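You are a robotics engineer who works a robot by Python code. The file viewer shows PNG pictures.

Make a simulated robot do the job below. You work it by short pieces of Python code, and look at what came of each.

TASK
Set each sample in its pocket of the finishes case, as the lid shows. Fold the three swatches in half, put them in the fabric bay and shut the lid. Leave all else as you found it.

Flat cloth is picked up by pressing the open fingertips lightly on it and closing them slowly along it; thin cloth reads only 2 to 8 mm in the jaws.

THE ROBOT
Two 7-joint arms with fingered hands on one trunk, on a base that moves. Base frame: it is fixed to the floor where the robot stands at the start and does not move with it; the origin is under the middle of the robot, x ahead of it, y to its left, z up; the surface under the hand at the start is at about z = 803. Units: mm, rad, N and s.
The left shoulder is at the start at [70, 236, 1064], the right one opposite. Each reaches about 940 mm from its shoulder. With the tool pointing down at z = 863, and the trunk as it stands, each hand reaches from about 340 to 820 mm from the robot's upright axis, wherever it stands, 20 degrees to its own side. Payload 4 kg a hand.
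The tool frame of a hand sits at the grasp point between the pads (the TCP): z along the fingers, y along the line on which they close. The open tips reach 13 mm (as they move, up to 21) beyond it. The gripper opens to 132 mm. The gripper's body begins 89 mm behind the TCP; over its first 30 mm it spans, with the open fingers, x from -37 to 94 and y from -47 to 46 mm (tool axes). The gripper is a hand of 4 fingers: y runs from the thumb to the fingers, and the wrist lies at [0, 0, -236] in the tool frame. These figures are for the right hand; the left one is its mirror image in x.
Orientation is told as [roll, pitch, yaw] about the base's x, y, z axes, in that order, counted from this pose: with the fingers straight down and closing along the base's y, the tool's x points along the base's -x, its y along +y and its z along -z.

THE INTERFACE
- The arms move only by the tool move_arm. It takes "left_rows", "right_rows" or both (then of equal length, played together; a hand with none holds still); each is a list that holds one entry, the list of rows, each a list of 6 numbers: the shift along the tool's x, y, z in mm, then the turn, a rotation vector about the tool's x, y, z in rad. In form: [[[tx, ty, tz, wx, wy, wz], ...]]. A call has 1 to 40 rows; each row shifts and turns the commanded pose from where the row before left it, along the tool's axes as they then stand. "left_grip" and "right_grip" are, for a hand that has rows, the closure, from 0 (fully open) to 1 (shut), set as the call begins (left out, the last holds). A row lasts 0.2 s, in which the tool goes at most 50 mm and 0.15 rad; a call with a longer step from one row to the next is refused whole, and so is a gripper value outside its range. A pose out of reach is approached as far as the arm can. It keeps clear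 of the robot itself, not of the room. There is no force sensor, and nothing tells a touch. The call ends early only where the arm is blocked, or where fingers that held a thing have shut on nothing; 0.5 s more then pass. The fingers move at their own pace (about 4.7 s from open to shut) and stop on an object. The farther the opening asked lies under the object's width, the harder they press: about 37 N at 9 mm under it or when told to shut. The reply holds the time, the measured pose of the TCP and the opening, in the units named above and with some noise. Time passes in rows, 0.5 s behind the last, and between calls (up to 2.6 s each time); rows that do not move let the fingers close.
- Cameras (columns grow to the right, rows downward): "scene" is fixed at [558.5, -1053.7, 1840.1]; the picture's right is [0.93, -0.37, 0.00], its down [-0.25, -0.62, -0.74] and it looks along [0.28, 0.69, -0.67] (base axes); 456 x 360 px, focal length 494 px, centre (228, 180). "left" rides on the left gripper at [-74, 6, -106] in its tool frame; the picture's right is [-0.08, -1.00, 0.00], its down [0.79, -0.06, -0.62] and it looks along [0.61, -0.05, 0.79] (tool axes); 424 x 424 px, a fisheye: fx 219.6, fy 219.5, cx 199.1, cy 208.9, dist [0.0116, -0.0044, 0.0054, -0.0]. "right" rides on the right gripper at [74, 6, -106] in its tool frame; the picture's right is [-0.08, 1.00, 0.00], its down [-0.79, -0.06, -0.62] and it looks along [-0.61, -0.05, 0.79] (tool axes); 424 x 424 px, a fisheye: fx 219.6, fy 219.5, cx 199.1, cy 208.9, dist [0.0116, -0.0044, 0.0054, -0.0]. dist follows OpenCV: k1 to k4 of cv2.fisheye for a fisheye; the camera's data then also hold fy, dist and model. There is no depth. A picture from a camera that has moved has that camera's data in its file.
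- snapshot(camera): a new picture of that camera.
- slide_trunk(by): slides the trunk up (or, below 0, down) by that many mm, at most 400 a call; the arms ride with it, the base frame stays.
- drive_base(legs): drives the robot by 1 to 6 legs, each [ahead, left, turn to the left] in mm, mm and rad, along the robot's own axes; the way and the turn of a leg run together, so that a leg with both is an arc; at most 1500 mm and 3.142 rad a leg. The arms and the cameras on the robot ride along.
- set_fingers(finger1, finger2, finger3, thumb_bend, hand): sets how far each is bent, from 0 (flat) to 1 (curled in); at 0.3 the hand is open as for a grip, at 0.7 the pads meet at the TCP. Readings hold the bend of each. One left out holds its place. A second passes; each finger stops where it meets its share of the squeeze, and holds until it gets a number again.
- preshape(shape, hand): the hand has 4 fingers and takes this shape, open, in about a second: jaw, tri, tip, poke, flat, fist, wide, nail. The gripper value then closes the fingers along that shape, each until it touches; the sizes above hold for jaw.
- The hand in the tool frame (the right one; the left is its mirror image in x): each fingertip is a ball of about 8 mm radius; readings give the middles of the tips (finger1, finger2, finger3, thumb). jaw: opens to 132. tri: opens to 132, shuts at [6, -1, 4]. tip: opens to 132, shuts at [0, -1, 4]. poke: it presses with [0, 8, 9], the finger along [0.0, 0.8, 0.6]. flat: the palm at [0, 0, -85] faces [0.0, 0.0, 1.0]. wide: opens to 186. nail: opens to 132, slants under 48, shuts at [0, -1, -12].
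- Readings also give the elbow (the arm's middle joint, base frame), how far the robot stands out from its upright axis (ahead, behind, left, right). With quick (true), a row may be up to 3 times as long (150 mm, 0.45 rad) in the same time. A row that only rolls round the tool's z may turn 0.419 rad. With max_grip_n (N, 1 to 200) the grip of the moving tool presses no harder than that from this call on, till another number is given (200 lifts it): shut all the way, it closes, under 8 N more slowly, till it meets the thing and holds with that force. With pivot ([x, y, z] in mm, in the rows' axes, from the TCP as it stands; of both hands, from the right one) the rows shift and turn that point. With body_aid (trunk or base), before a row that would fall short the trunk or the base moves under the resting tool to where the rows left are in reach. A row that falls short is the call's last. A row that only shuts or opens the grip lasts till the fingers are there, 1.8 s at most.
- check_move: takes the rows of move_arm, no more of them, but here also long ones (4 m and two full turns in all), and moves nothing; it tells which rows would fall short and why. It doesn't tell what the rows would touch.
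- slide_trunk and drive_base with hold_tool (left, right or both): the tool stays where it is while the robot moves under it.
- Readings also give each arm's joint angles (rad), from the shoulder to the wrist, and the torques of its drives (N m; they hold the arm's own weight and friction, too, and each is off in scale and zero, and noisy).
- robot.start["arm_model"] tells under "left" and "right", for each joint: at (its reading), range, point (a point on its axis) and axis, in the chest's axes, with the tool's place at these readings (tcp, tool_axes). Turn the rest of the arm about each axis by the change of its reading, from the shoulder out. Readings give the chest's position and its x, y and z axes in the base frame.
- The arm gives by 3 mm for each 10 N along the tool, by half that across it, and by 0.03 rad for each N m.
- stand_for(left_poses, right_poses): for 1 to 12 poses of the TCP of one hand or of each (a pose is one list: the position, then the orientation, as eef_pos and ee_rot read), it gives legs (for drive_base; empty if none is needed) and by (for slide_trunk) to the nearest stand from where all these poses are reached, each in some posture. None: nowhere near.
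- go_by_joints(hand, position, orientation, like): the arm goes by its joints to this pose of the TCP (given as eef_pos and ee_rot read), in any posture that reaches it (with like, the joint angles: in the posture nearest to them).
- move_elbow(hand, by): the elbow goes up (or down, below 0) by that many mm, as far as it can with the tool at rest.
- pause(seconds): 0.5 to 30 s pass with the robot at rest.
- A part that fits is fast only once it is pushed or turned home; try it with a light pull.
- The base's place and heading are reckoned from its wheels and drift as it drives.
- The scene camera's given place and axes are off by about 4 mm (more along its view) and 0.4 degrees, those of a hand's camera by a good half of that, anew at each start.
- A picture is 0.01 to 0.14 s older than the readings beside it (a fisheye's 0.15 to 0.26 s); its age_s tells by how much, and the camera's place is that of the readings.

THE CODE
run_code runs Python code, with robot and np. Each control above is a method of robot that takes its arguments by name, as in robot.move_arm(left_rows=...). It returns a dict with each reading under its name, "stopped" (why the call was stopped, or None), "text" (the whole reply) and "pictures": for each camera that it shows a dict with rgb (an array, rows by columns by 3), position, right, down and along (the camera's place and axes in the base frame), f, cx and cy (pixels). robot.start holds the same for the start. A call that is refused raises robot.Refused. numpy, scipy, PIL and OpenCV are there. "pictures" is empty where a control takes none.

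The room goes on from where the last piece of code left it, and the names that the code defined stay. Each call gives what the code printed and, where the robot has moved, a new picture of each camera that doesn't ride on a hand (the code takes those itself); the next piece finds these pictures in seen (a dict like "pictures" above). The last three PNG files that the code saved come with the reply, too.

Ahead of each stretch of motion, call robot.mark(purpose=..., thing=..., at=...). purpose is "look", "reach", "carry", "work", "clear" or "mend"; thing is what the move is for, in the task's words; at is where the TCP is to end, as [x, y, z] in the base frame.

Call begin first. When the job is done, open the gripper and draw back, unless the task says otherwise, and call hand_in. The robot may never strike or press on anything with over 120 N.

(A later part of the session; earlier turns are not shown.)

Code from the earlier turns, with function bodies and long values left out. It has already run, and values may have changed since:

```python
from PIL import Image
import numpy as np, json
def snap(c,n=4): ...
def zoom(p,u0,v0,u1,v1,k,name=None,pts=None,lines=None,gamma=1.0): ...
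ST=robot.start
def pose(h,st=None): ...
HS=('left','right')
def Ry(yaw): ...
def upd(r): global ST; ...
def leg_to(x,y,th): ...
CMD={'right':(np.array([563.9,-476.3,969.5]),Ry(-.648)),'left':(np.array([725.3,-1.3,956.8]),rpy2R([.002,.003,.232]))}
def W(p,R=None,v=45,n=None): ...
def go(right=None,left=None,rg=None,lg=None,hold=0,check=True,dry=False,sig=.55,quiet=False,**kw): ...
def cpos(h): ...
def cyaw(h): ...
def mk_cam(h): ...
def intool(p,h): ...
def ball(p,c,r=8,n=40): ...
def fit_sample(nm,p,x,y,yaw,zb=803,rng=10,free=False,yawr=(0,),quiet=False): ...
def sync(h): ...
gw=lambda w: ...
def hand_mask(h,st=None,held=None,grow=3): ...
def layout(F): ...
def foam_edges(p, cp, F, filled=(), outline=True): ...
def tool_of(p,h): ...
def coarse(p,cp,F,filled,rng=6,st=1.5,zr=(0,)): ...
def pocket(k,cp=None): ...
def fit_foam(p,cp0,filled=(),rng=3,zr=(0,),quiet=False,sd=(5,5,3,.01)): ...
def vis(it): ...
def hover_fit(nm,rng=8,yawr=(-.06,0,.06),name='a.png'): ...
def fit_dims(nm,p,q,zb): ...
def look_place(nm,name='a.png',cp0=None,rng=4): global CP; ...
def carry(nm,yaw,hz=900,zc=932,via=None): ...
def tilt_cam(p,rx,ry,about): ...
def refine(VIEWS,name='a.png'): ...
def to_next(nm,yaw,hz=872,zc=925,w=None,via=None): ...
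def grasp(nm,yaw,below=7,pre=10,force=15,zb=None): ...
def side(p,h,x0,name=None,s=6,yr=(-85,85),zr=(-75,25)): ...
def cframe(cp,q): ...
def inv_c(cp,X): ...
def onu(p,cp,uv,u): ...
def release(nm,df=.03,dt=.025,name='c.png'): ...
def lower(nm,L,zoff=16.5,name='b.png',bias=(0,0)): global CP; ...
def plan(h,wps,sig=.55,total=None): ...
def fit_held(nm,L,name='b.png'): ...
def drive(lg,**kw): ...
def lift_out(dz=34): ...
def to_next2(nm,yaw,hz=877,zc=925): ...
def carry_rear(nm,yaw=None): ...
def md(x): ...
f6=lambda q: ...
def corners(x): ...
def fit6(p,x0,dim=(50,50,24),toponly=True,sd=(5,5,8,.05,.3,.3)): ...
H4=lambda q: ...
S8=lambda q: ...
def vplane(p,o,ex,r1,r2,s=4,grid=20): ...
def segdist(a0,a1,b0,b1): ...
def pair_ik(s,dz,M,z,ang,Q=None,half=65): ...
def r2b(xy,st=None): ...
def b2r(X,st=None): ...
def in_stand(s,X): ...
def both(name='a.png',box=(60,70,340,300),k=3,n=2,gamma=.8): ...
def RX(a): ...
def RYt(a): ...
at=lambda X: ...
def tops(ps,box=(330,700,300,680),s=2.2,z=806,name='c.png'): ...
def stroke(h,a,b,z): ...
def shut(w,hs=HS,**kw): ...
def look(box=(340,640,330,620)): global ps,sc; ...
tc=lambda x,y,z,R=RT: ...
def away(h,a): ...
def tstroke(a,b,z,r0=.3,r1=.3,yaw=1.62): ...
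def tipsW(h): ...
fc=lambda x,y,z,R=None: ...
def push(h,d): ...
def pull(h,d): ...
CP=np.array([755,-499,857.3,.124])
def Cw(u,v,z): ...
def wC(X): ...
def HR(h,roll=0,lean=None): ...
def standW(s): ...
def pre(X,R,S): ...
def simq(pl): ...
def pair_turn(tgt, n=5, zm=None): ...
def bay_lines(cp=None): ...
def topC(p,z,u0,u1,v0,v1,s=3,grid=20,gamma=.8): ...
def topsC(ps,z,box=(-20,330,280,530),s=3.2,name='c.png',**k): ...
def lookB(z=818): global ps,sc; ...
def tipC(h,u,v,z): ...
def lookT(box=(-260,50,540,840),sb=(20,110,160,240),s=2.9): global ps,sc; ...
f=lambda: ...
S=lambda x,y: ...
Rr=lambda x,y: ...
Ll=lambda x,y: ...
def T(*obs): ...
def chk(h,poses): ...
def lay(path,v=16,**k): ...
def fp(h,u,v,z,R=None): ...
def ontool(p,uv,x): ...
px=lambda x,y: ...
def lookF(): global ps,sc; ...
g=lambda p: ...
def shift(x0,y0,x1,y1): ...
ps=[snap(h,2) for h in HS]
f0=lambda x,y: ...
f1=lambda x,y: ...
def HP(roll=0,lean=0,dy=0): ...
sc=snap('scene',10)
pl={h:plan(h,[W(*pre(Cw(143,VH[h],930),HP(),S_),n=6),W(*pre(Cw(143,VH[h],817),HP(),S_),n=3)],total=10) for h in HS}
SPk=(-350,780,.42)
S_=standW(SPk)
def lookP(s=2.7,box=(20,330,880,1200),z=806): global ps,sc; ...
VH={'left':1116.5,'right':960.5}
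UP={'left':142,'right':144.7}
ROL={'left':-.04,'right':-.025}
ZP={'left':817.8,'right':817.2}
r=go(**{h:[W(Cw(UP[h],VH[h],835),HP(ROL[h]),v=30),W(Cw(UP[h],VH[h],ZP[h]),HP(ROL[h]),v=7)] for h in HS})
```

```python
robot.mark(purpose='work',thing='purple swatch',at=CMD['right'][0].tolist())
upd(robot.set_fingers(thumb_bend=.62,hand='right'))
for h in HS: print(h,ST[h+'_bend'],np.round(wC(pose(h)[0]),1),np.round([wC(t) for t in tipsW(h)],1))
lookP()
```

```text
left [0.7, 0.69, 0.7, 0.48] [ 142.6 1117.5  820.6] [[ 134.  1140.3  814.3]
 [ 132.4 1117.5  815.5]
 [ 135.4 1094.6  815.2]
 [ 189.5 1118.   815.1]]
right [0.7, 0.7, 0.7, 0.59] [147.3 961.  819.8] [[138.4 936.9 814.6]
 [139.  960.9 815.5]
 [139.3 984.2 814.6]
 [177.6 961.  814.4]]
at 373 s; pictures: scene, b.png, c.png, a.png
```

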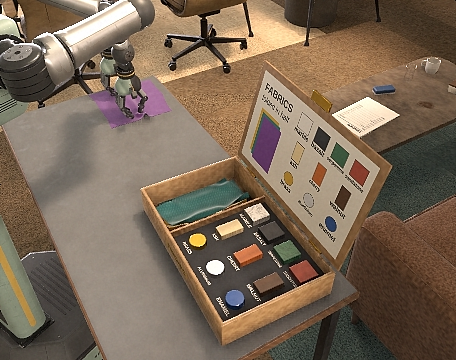

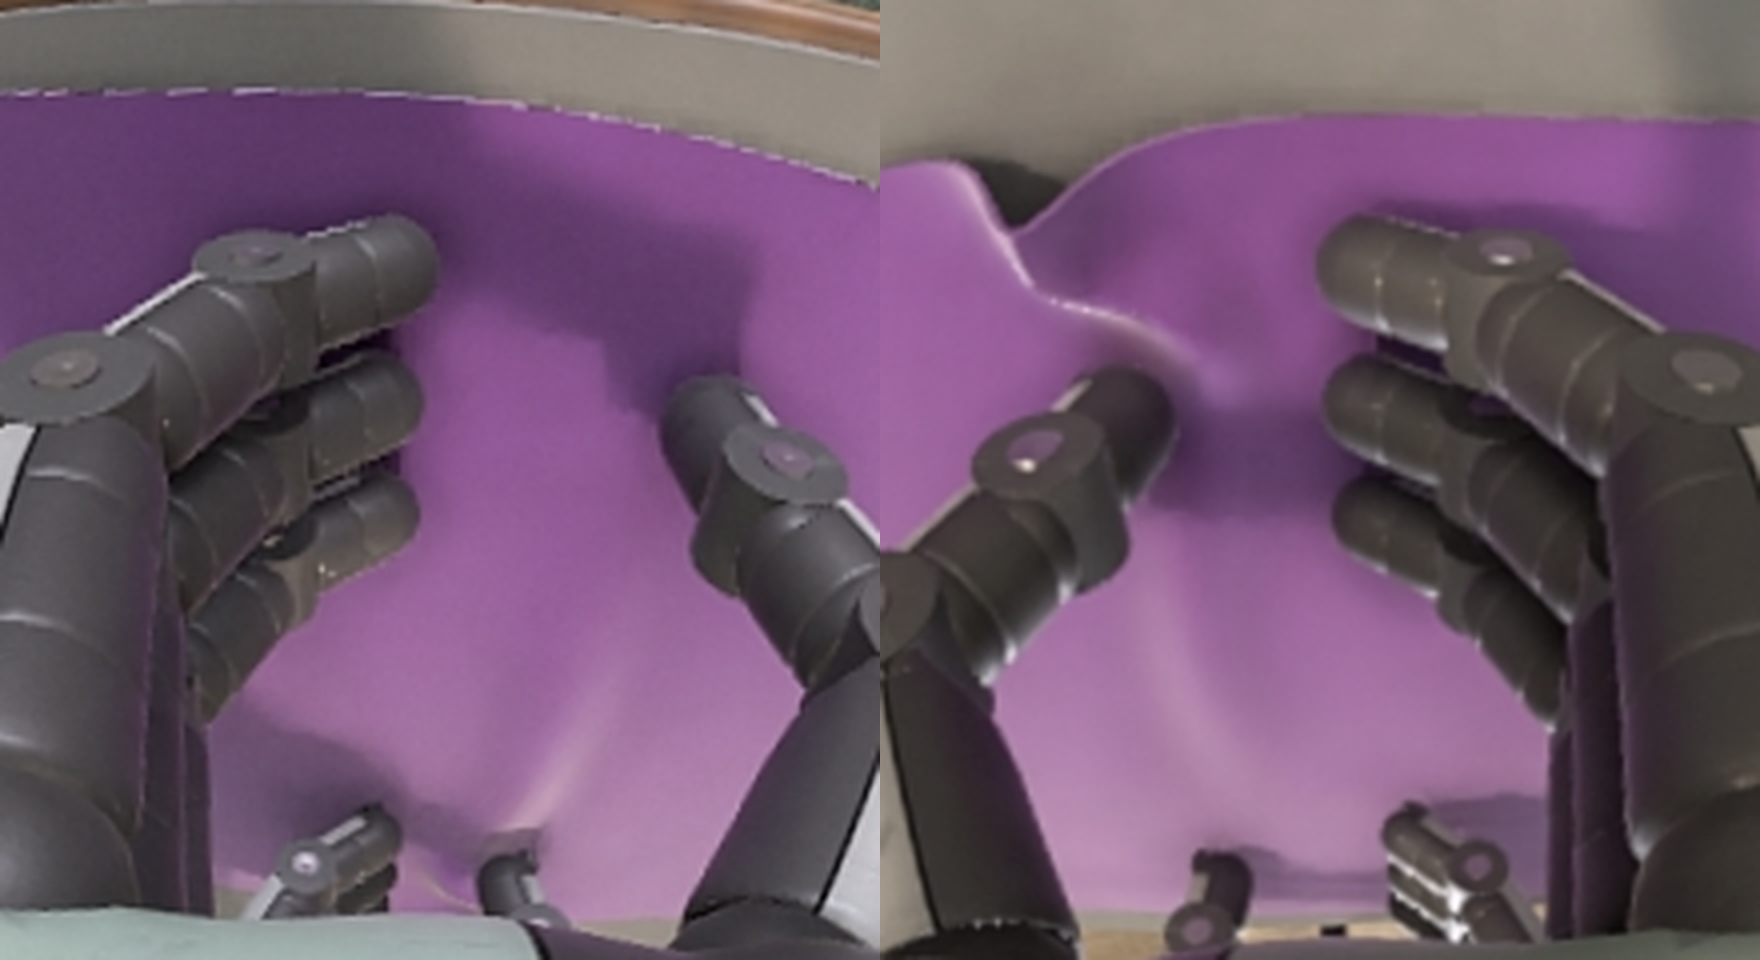

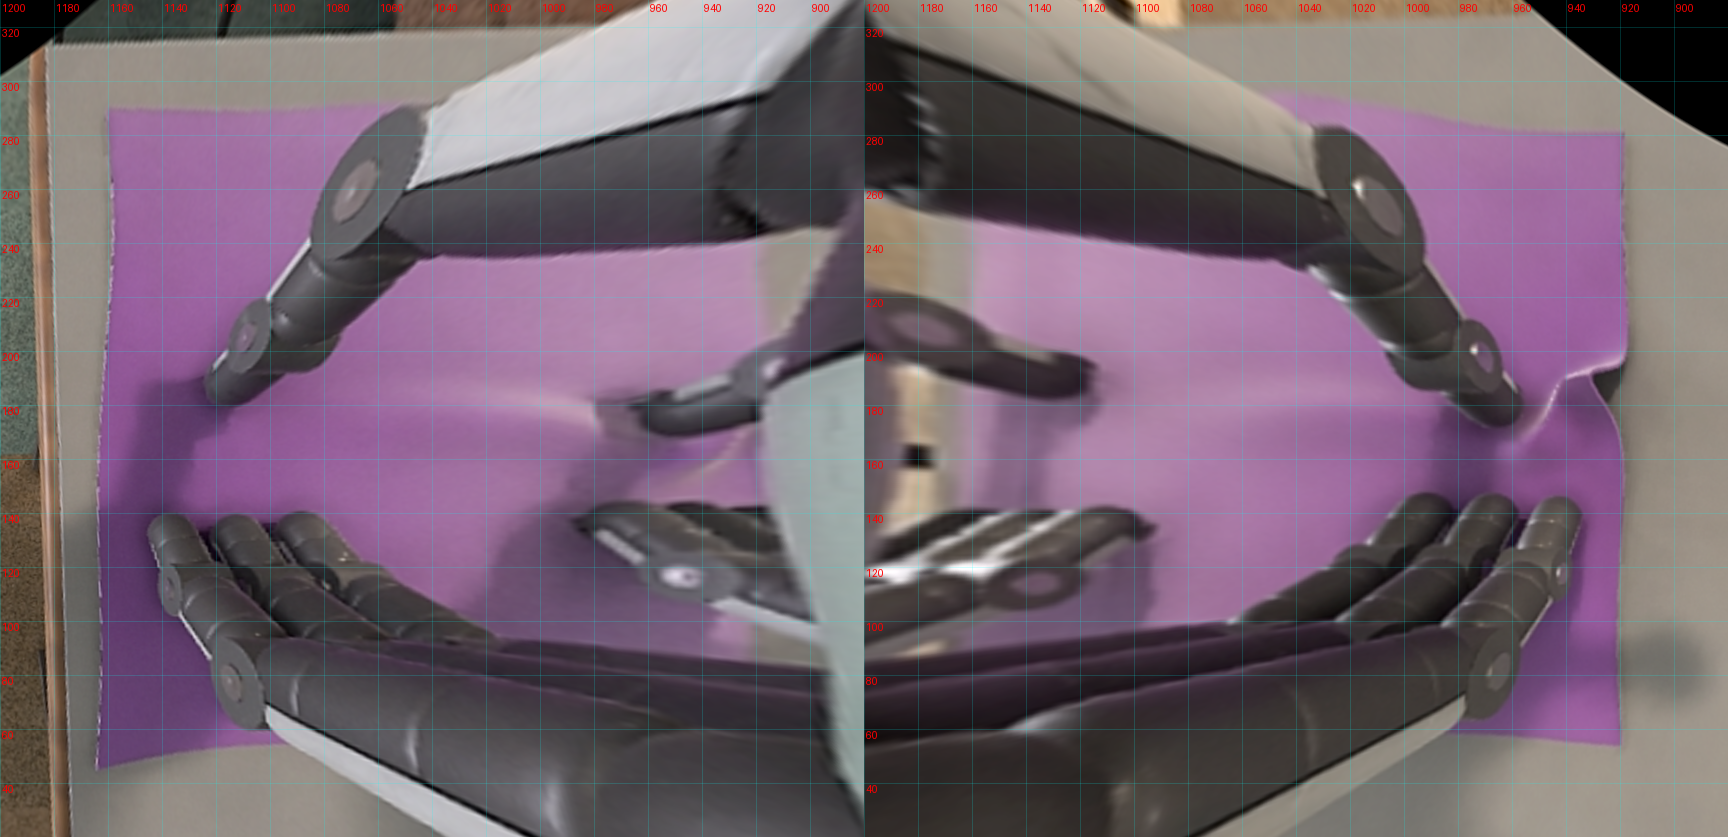

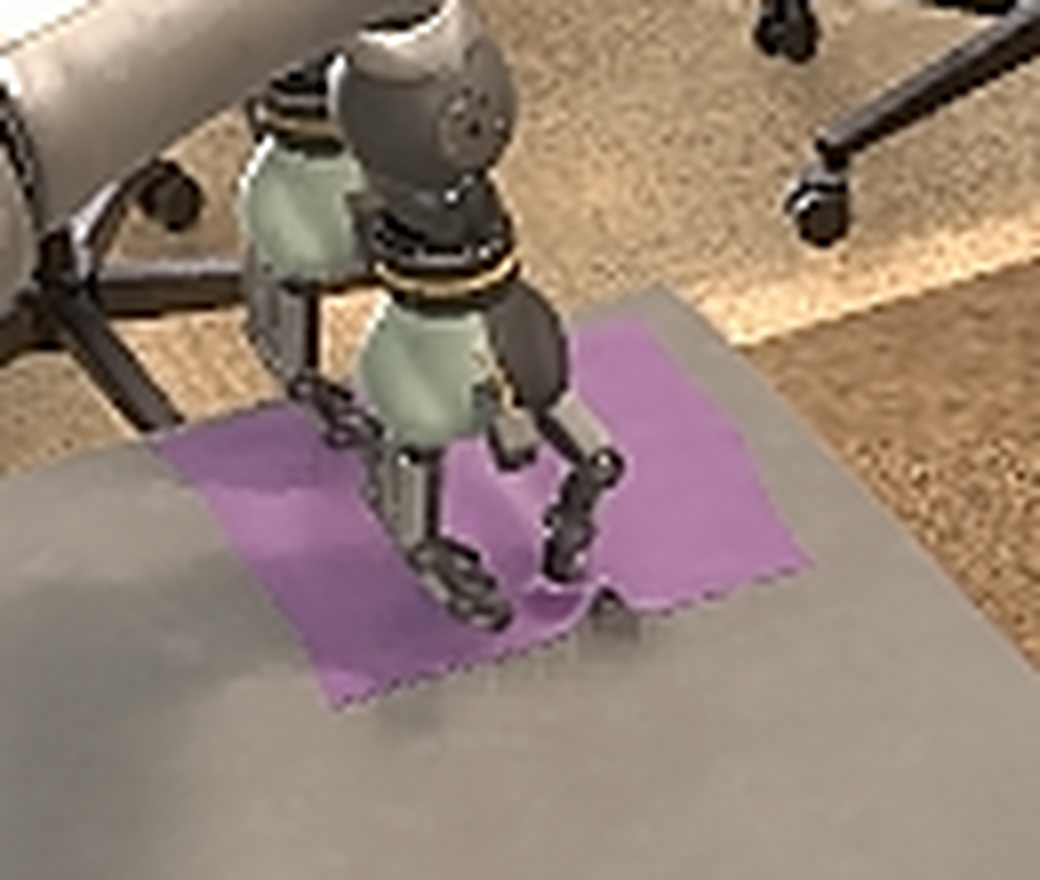

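```python
robot.mark(purpose='work',thing='purple swatch',at=CMD['left'][0].tolist())
upd(robot.set_fingers(thumb_bend=.62,hand='left'))
for h in HS: print(h,ST[h+'_bend'],np.round(wC(pose(h)[0]),1),np.round([wC(t) for t in tipsW(h)],1))
lookP()
```

```text
left [0.7, 0.69, 0.7, 0.59] [ 145.5 1117.2  821.3] [[ 136.8 1139.9  815. ]
 [ 135.3 1117.1  816.2]
 [ 138.3 1094.2  815.8]
 [ 174.9 1117.6  814.8]]
right [0.7, 0.7, 0.7, 0.59] [147.5 960.9 819.8] [[138.6 936.8 814.6]
 [139.2 960.9 815.5]
 [139.5 984.2 814.6]
 [176.2 960.9 815.2]]
at 375 s; pictures: scene, b.png, c.png, a.png
```

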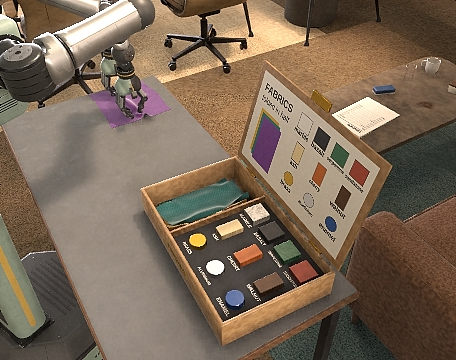

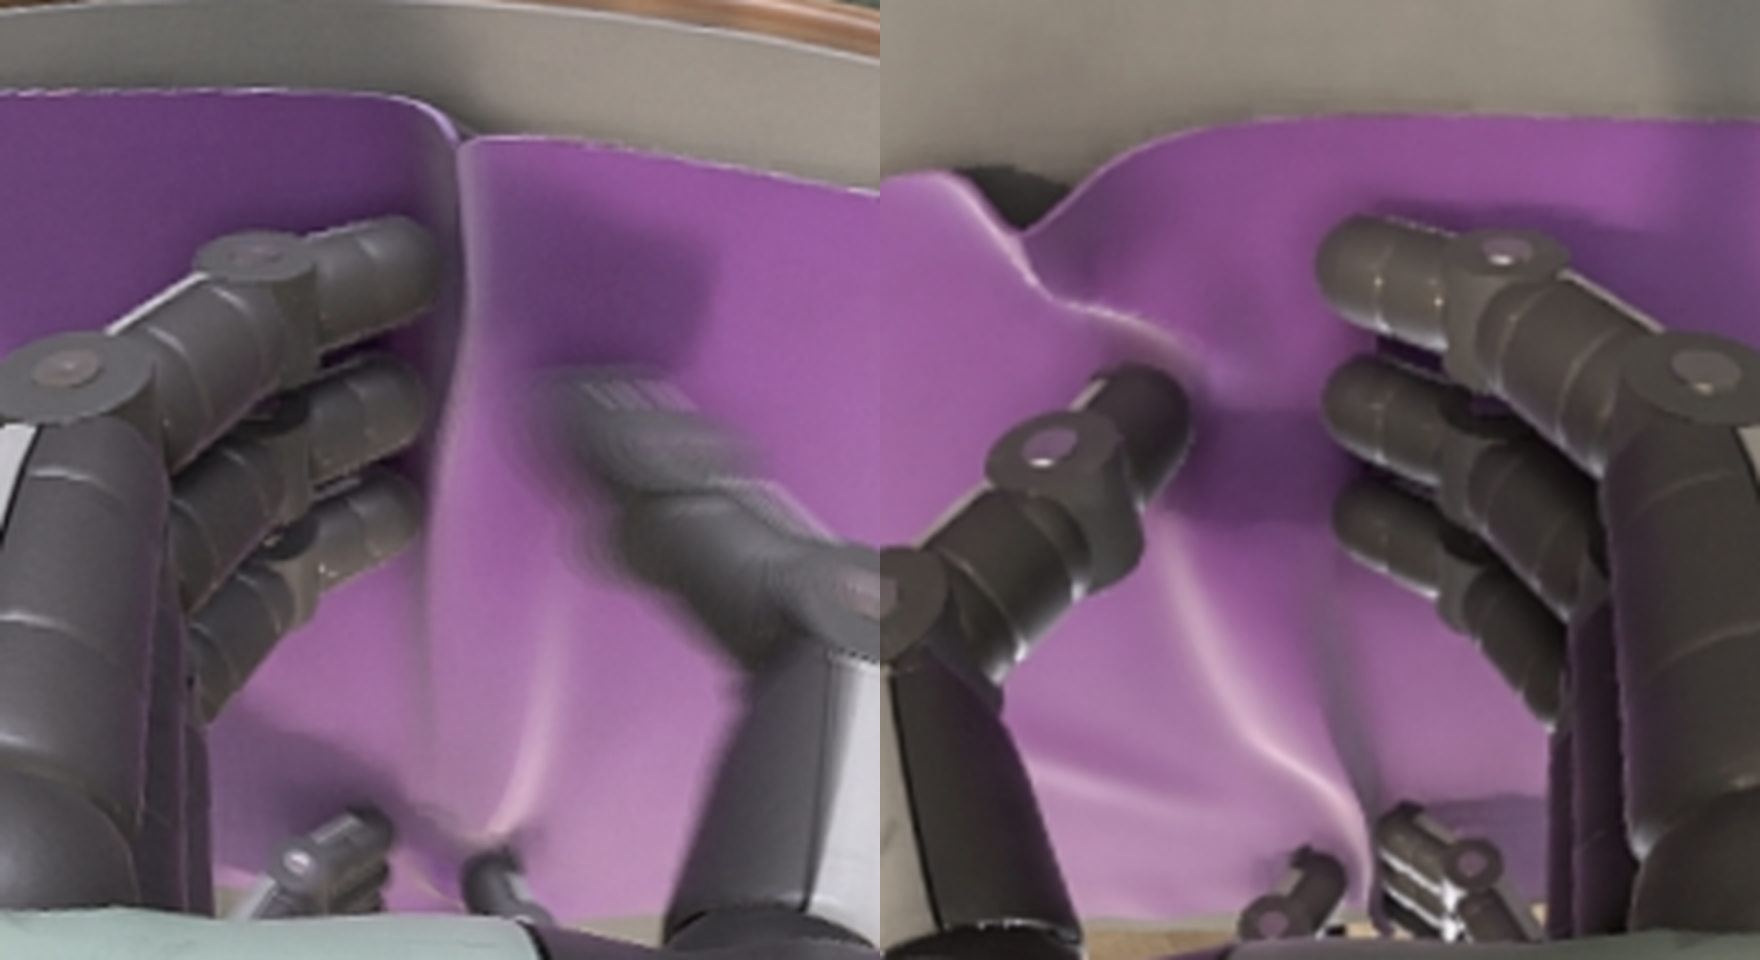

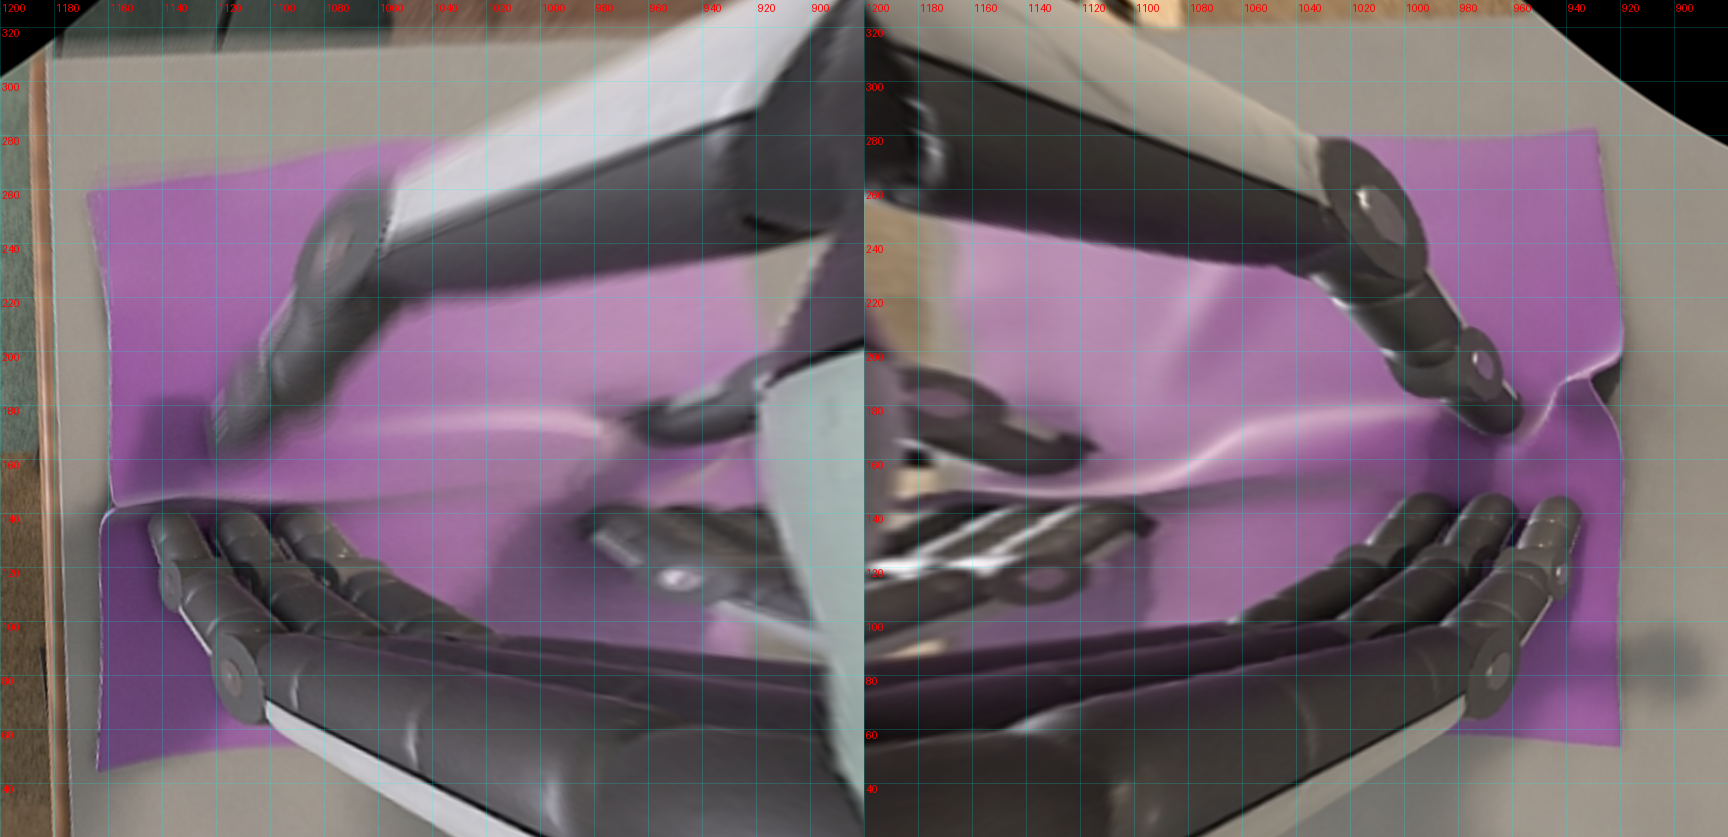

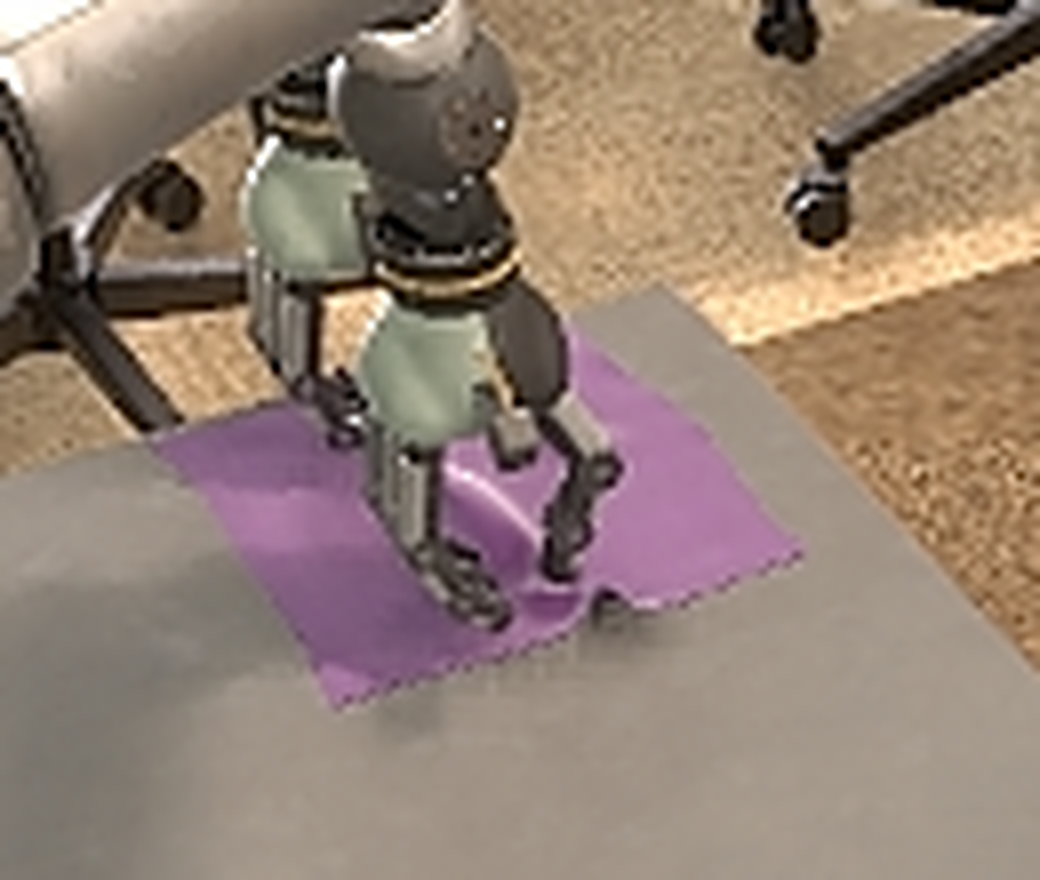

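```python
robot.mark(purpose='work',thing='purple swatch',at=Cw(145.5,960.5,817.8).tolist())
r=go(right=[W(Cw(145.5,960.5,817.7),HP(.015),n=3)],left=[W(Cw(142,1116.5,819.2),HP(-.03),n=3)],hold=1)
for h in HS: print(h,ST[h+'_bend'],np.round(wC(pose(h)[0]),1),np.round([wC(t) for t in tipsW(h)],1))
lookP()
```

```text
right rows 6 at [781.5 472.8 819.2] rot [-0.014, -0.002, 1.694] err [0.9 0.7 1.5] [ 0.002  0.001 -0.001] w 26.4 bend [0.7, 0.7, 0.7, 0.61] t 375.8
left rows 6 at [758.  627.6 819.5] rot [0.033, 0.002, 1.703] err [0.2 1.1 0.3] [-0.002  0.003  0.008] w 17.6 bend [0.71, 0.7, 0.71, 0.64] t 375.8
left [0.71, 0.7, 0.71, 0.64] [ 142.3 1117.6  819.5] [[ 136.  1141.   815.1]
 [ 135.1 1117.5  814.8]
 [ 134.8 1094.3  815.4]
 [ 158.6 1117.8  816.7]]
right [0.7, 0.7, 0.7, 0.61] [146.5 961.1 819.2] [[138.5 938.  813.7]
 [139.2 961.2 813.8]
 [138.5 984.2 813.7]
 [172.6 961.2 815.9]]
at 376 s; pictures: scene, b.png, c.png, a.png
```

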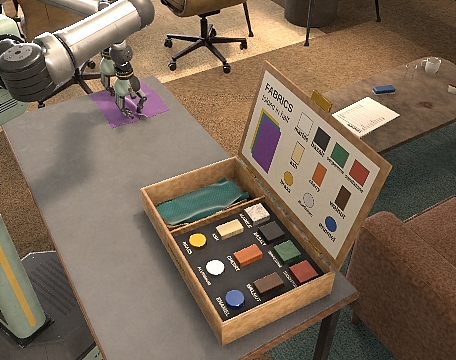

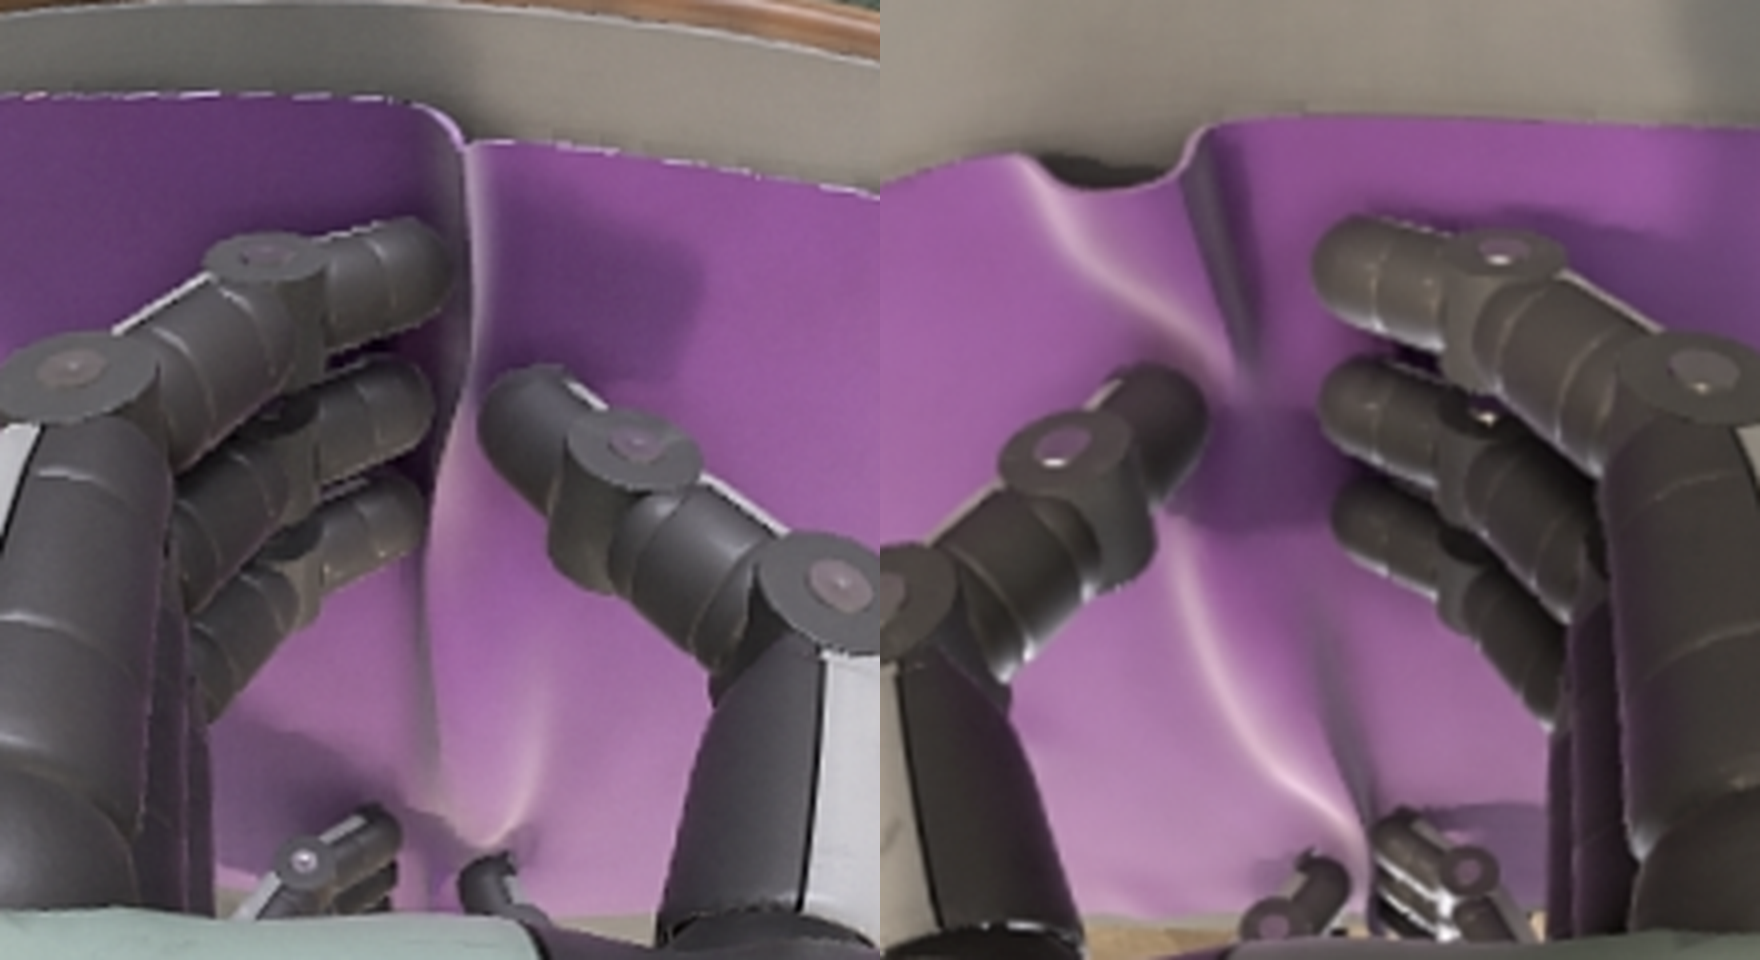

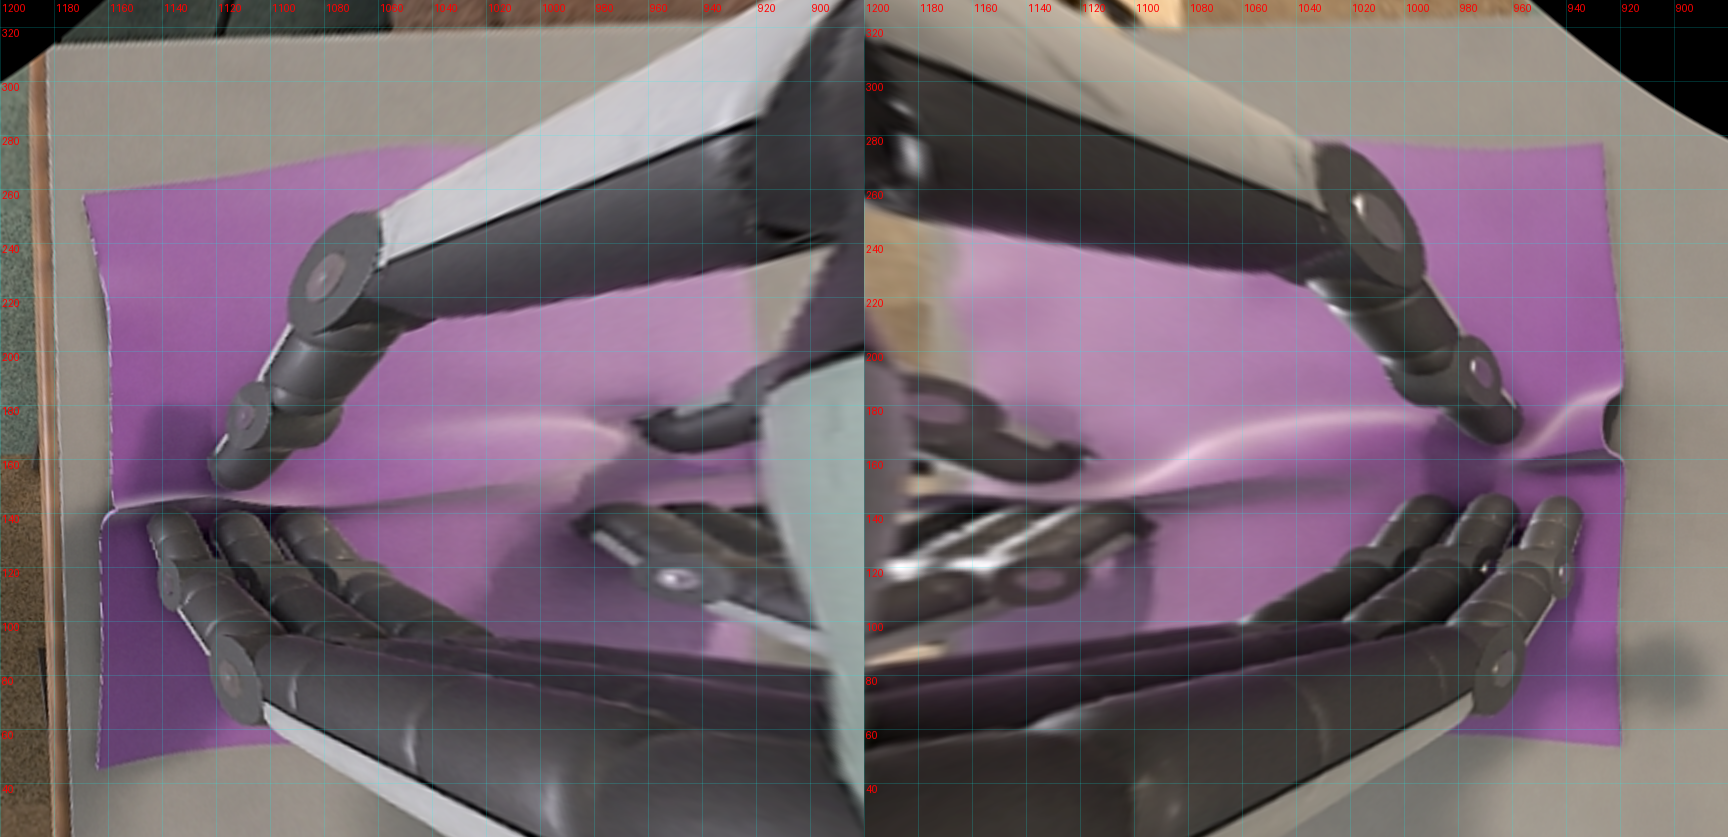

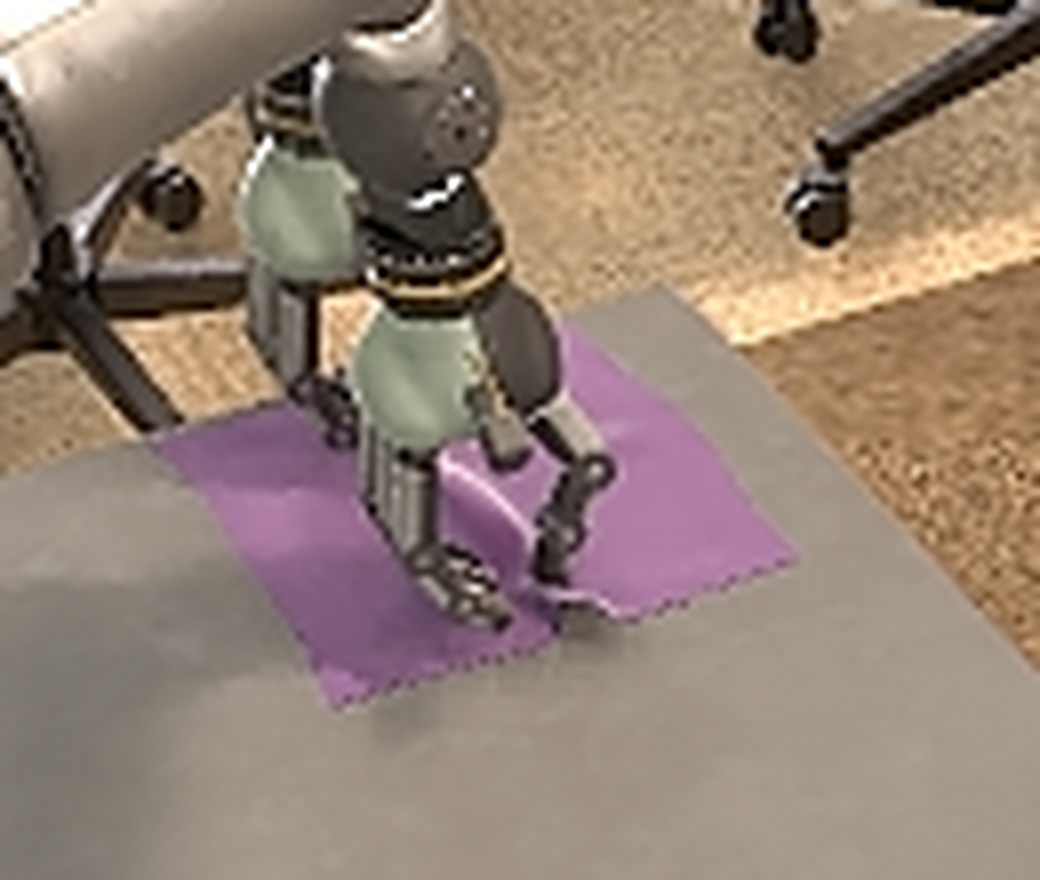

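```python
robot.mark(purpose='reach',thing='purple swatch',at=CMD['right'][0].tolist())
upd(robot.set_fingers(thumb_bend=.67,hand='right'))
for h in HS: print(h,ST[h+'_bend'],np.round(wC(pose(h)[0]),1),np.round([wC(t) for t in tipsW(h)],1))
lookP()
```

```text
left [0.71, 0.7, 0.71, 0.64] [ 142.3 1117.5  819.5] [[ 136.  1140.9  815.1]
 [ 135.1 1117.4  814.8]
 [ 134.8 1094.2  815.4]
 [ 158.6 1117.7  816.7]]
right [0.7, 0.7, 0.7, 0.66] [147.6 961.  820.1] [[139.6 937.9 814.6]
 [139.2 960.8 814.7]
 [139.6 984.3 814.6]
 [166.5 961.2 815. ]]
at 377 s; pictures: scene, b.png, c.png, a.png
```

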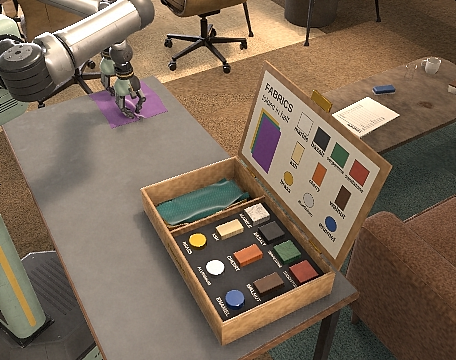

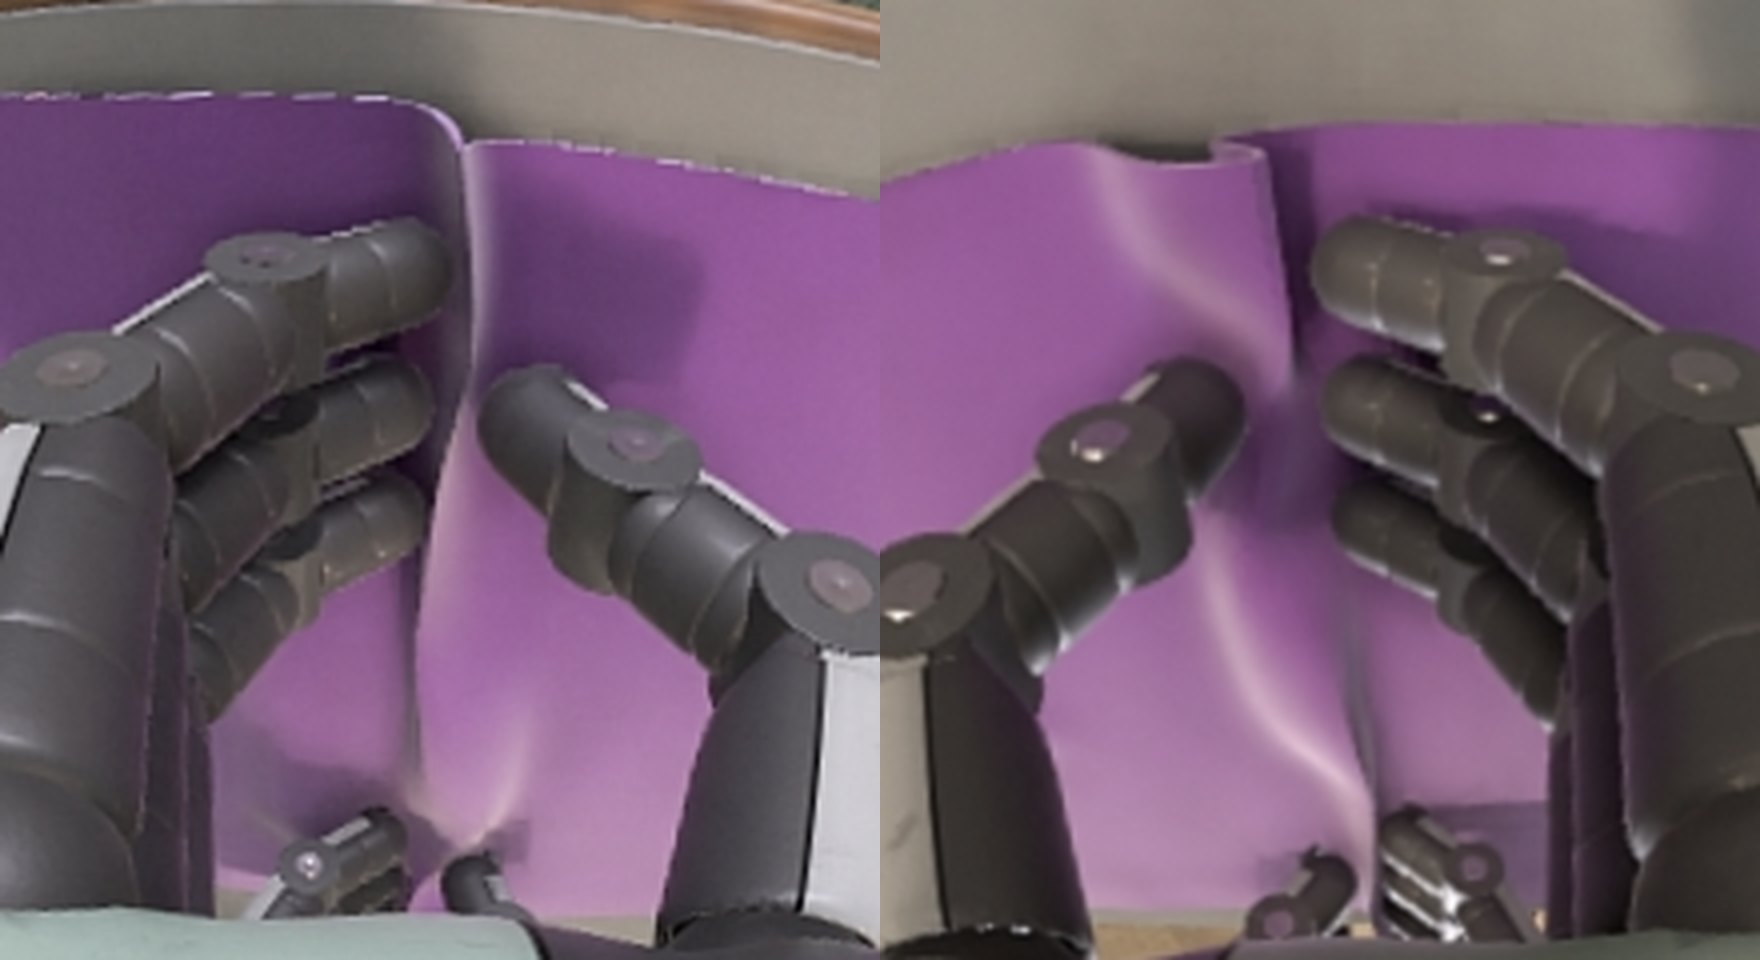

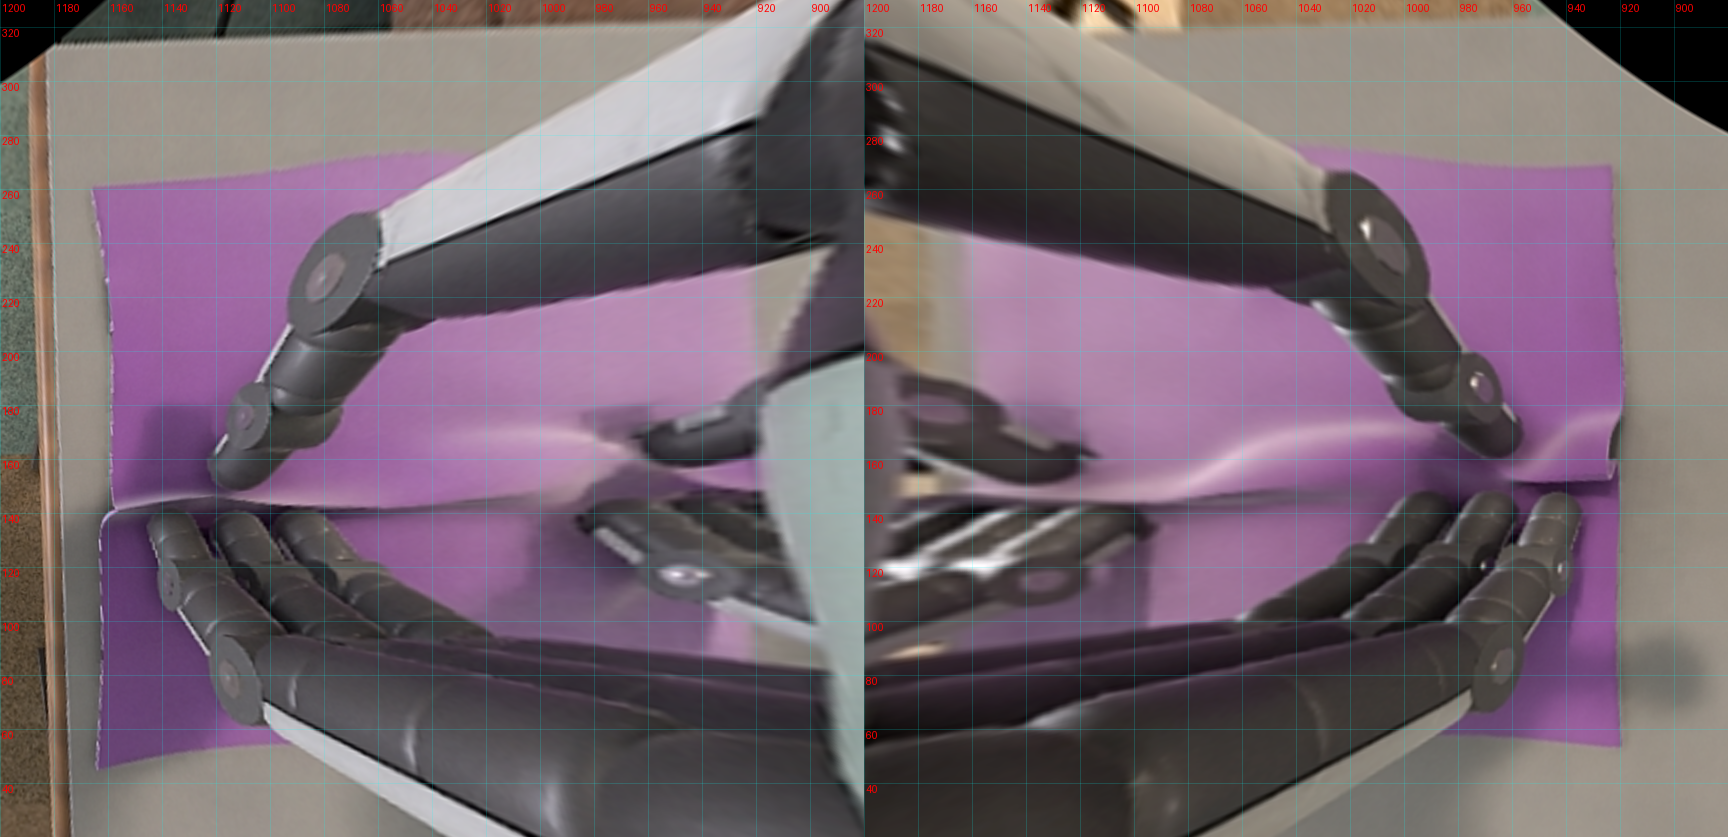

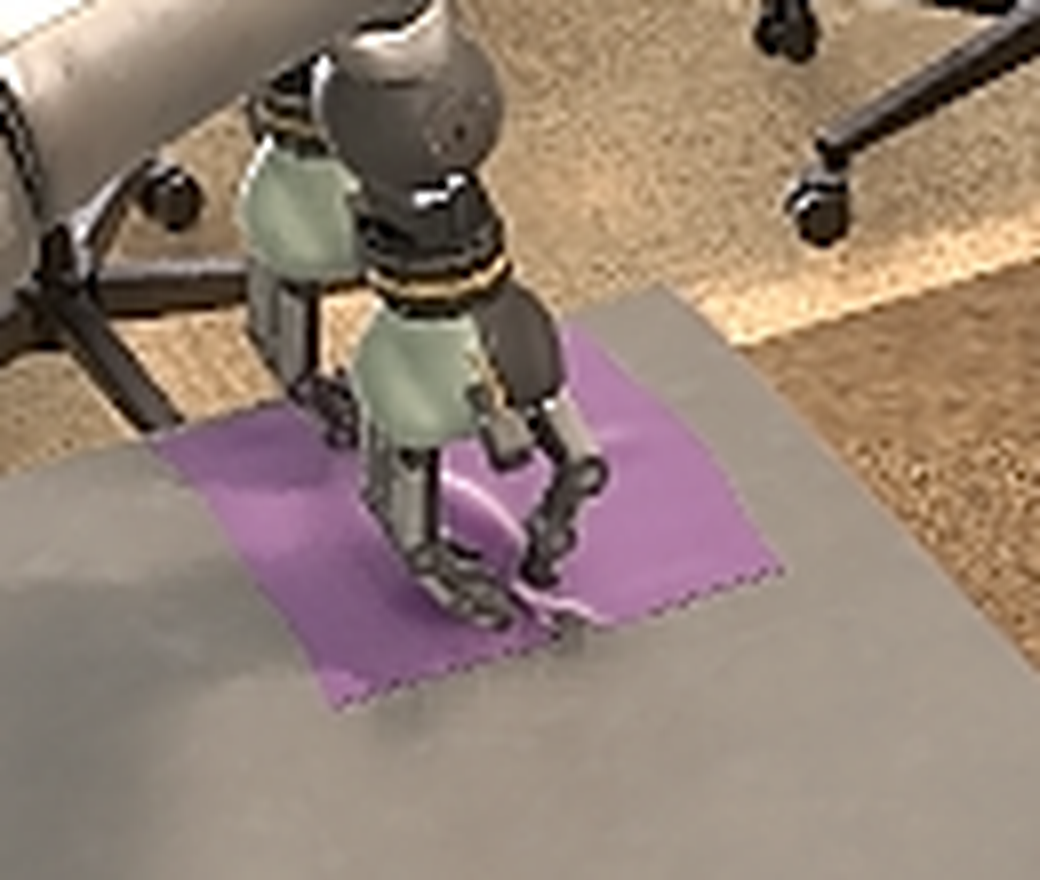

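```python
robot.mark(purpose='reach',thing='purple swatch',at=Cw(145.5,960.5,819).tolist())
r=go(right=[W(Cw(145.5,960.5,818.9),HP(.03),n=1)],sig=.2)
upd(robot.set_fingers(thumb_bend=.8,hand='left'))
upd(robot.set_fingers(thumb_bend=.8,hand='right'))
for h in HS: print(h,ST[h+'_bend'],np.round(wC(pose(h)[0]),1),np.round([wC(t) for t in tipsW(h)],1))
PSa=[snap(h,4) for h in HS]
robot.mark(purpose='work',thing='purple swatch',at=Cw(144,1039,845).tolist())
r=go(right=[W(Cw(144.5,960.5,845),HP(.01),n=4)],left=[W(Cw(142.5,1116.5,845),HP(-.01),n=4)])
for h in HS: print(h,ST[h+'_bend'],ST[h+'_fingertips'])
lookP()
```

```text
right rows 2 at [780.7 472.5 820.1] rot [-0.028, -0.002, 1.689] err [0.1 0.4 1.2] [ 0.002  0.002 -0.006] w 18.6 bend [0.7, 0.7, 0.7, 0.67] t 377.5
left [0.69, 0.67, 0.7, 0.72] [ 142.1 1117.7  820.6] [[ 132.9 1140.3  814.8]
 [ 128.8 1117.4  815.5]
 [ 134.9 1095.1  815.3]
 [ 146.2 1117.7  819.9]]
right [0.7, 0.67, 0.7, 0.71] [145.5 961.3 820.4] [[137.5 938.2 814.8]
 [133.2 961.2 813.6]
 [137.6 984.5 814.8]
 [150.2 961.4 820.1]]
right rows 6 at [779.3 472.8 845. ] rot [-0.01, 0.002, 1.691] err [-0.3  0.8  0. ] [-0.002 -0.    -0.004] w 10.4 bend [0.7, 0.66, 0.69, 0.76] t 382.0
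left rows 6 at [757.2 627.7 844.8] rot [0.016, 0.004, 1.705] err [-1.1  1.1 -0.2] [-0.005  0.005  0.01 ] w 10.8 bend [0.69, 0.65, 0.7, 0.75] t 382.0
left [0.69, 0.65, 0.7, 0.75] [[-22.7, 8.8, 6.1], [0.2, 15.1, 8.1], [22.5, 7.3, 5.6], [0.0, 0.0, -2.4]]
right [0.7, 0.66, 0.69, 0.76] [[23.1, 8.1, 5.3], [-0.8, 13.6, 7.1], [-23.1, 8.7, 5.5], [-0.3, 2.2, -3.5]]
at 386 s; pictures: scene, b.png, c.png, a.png
```

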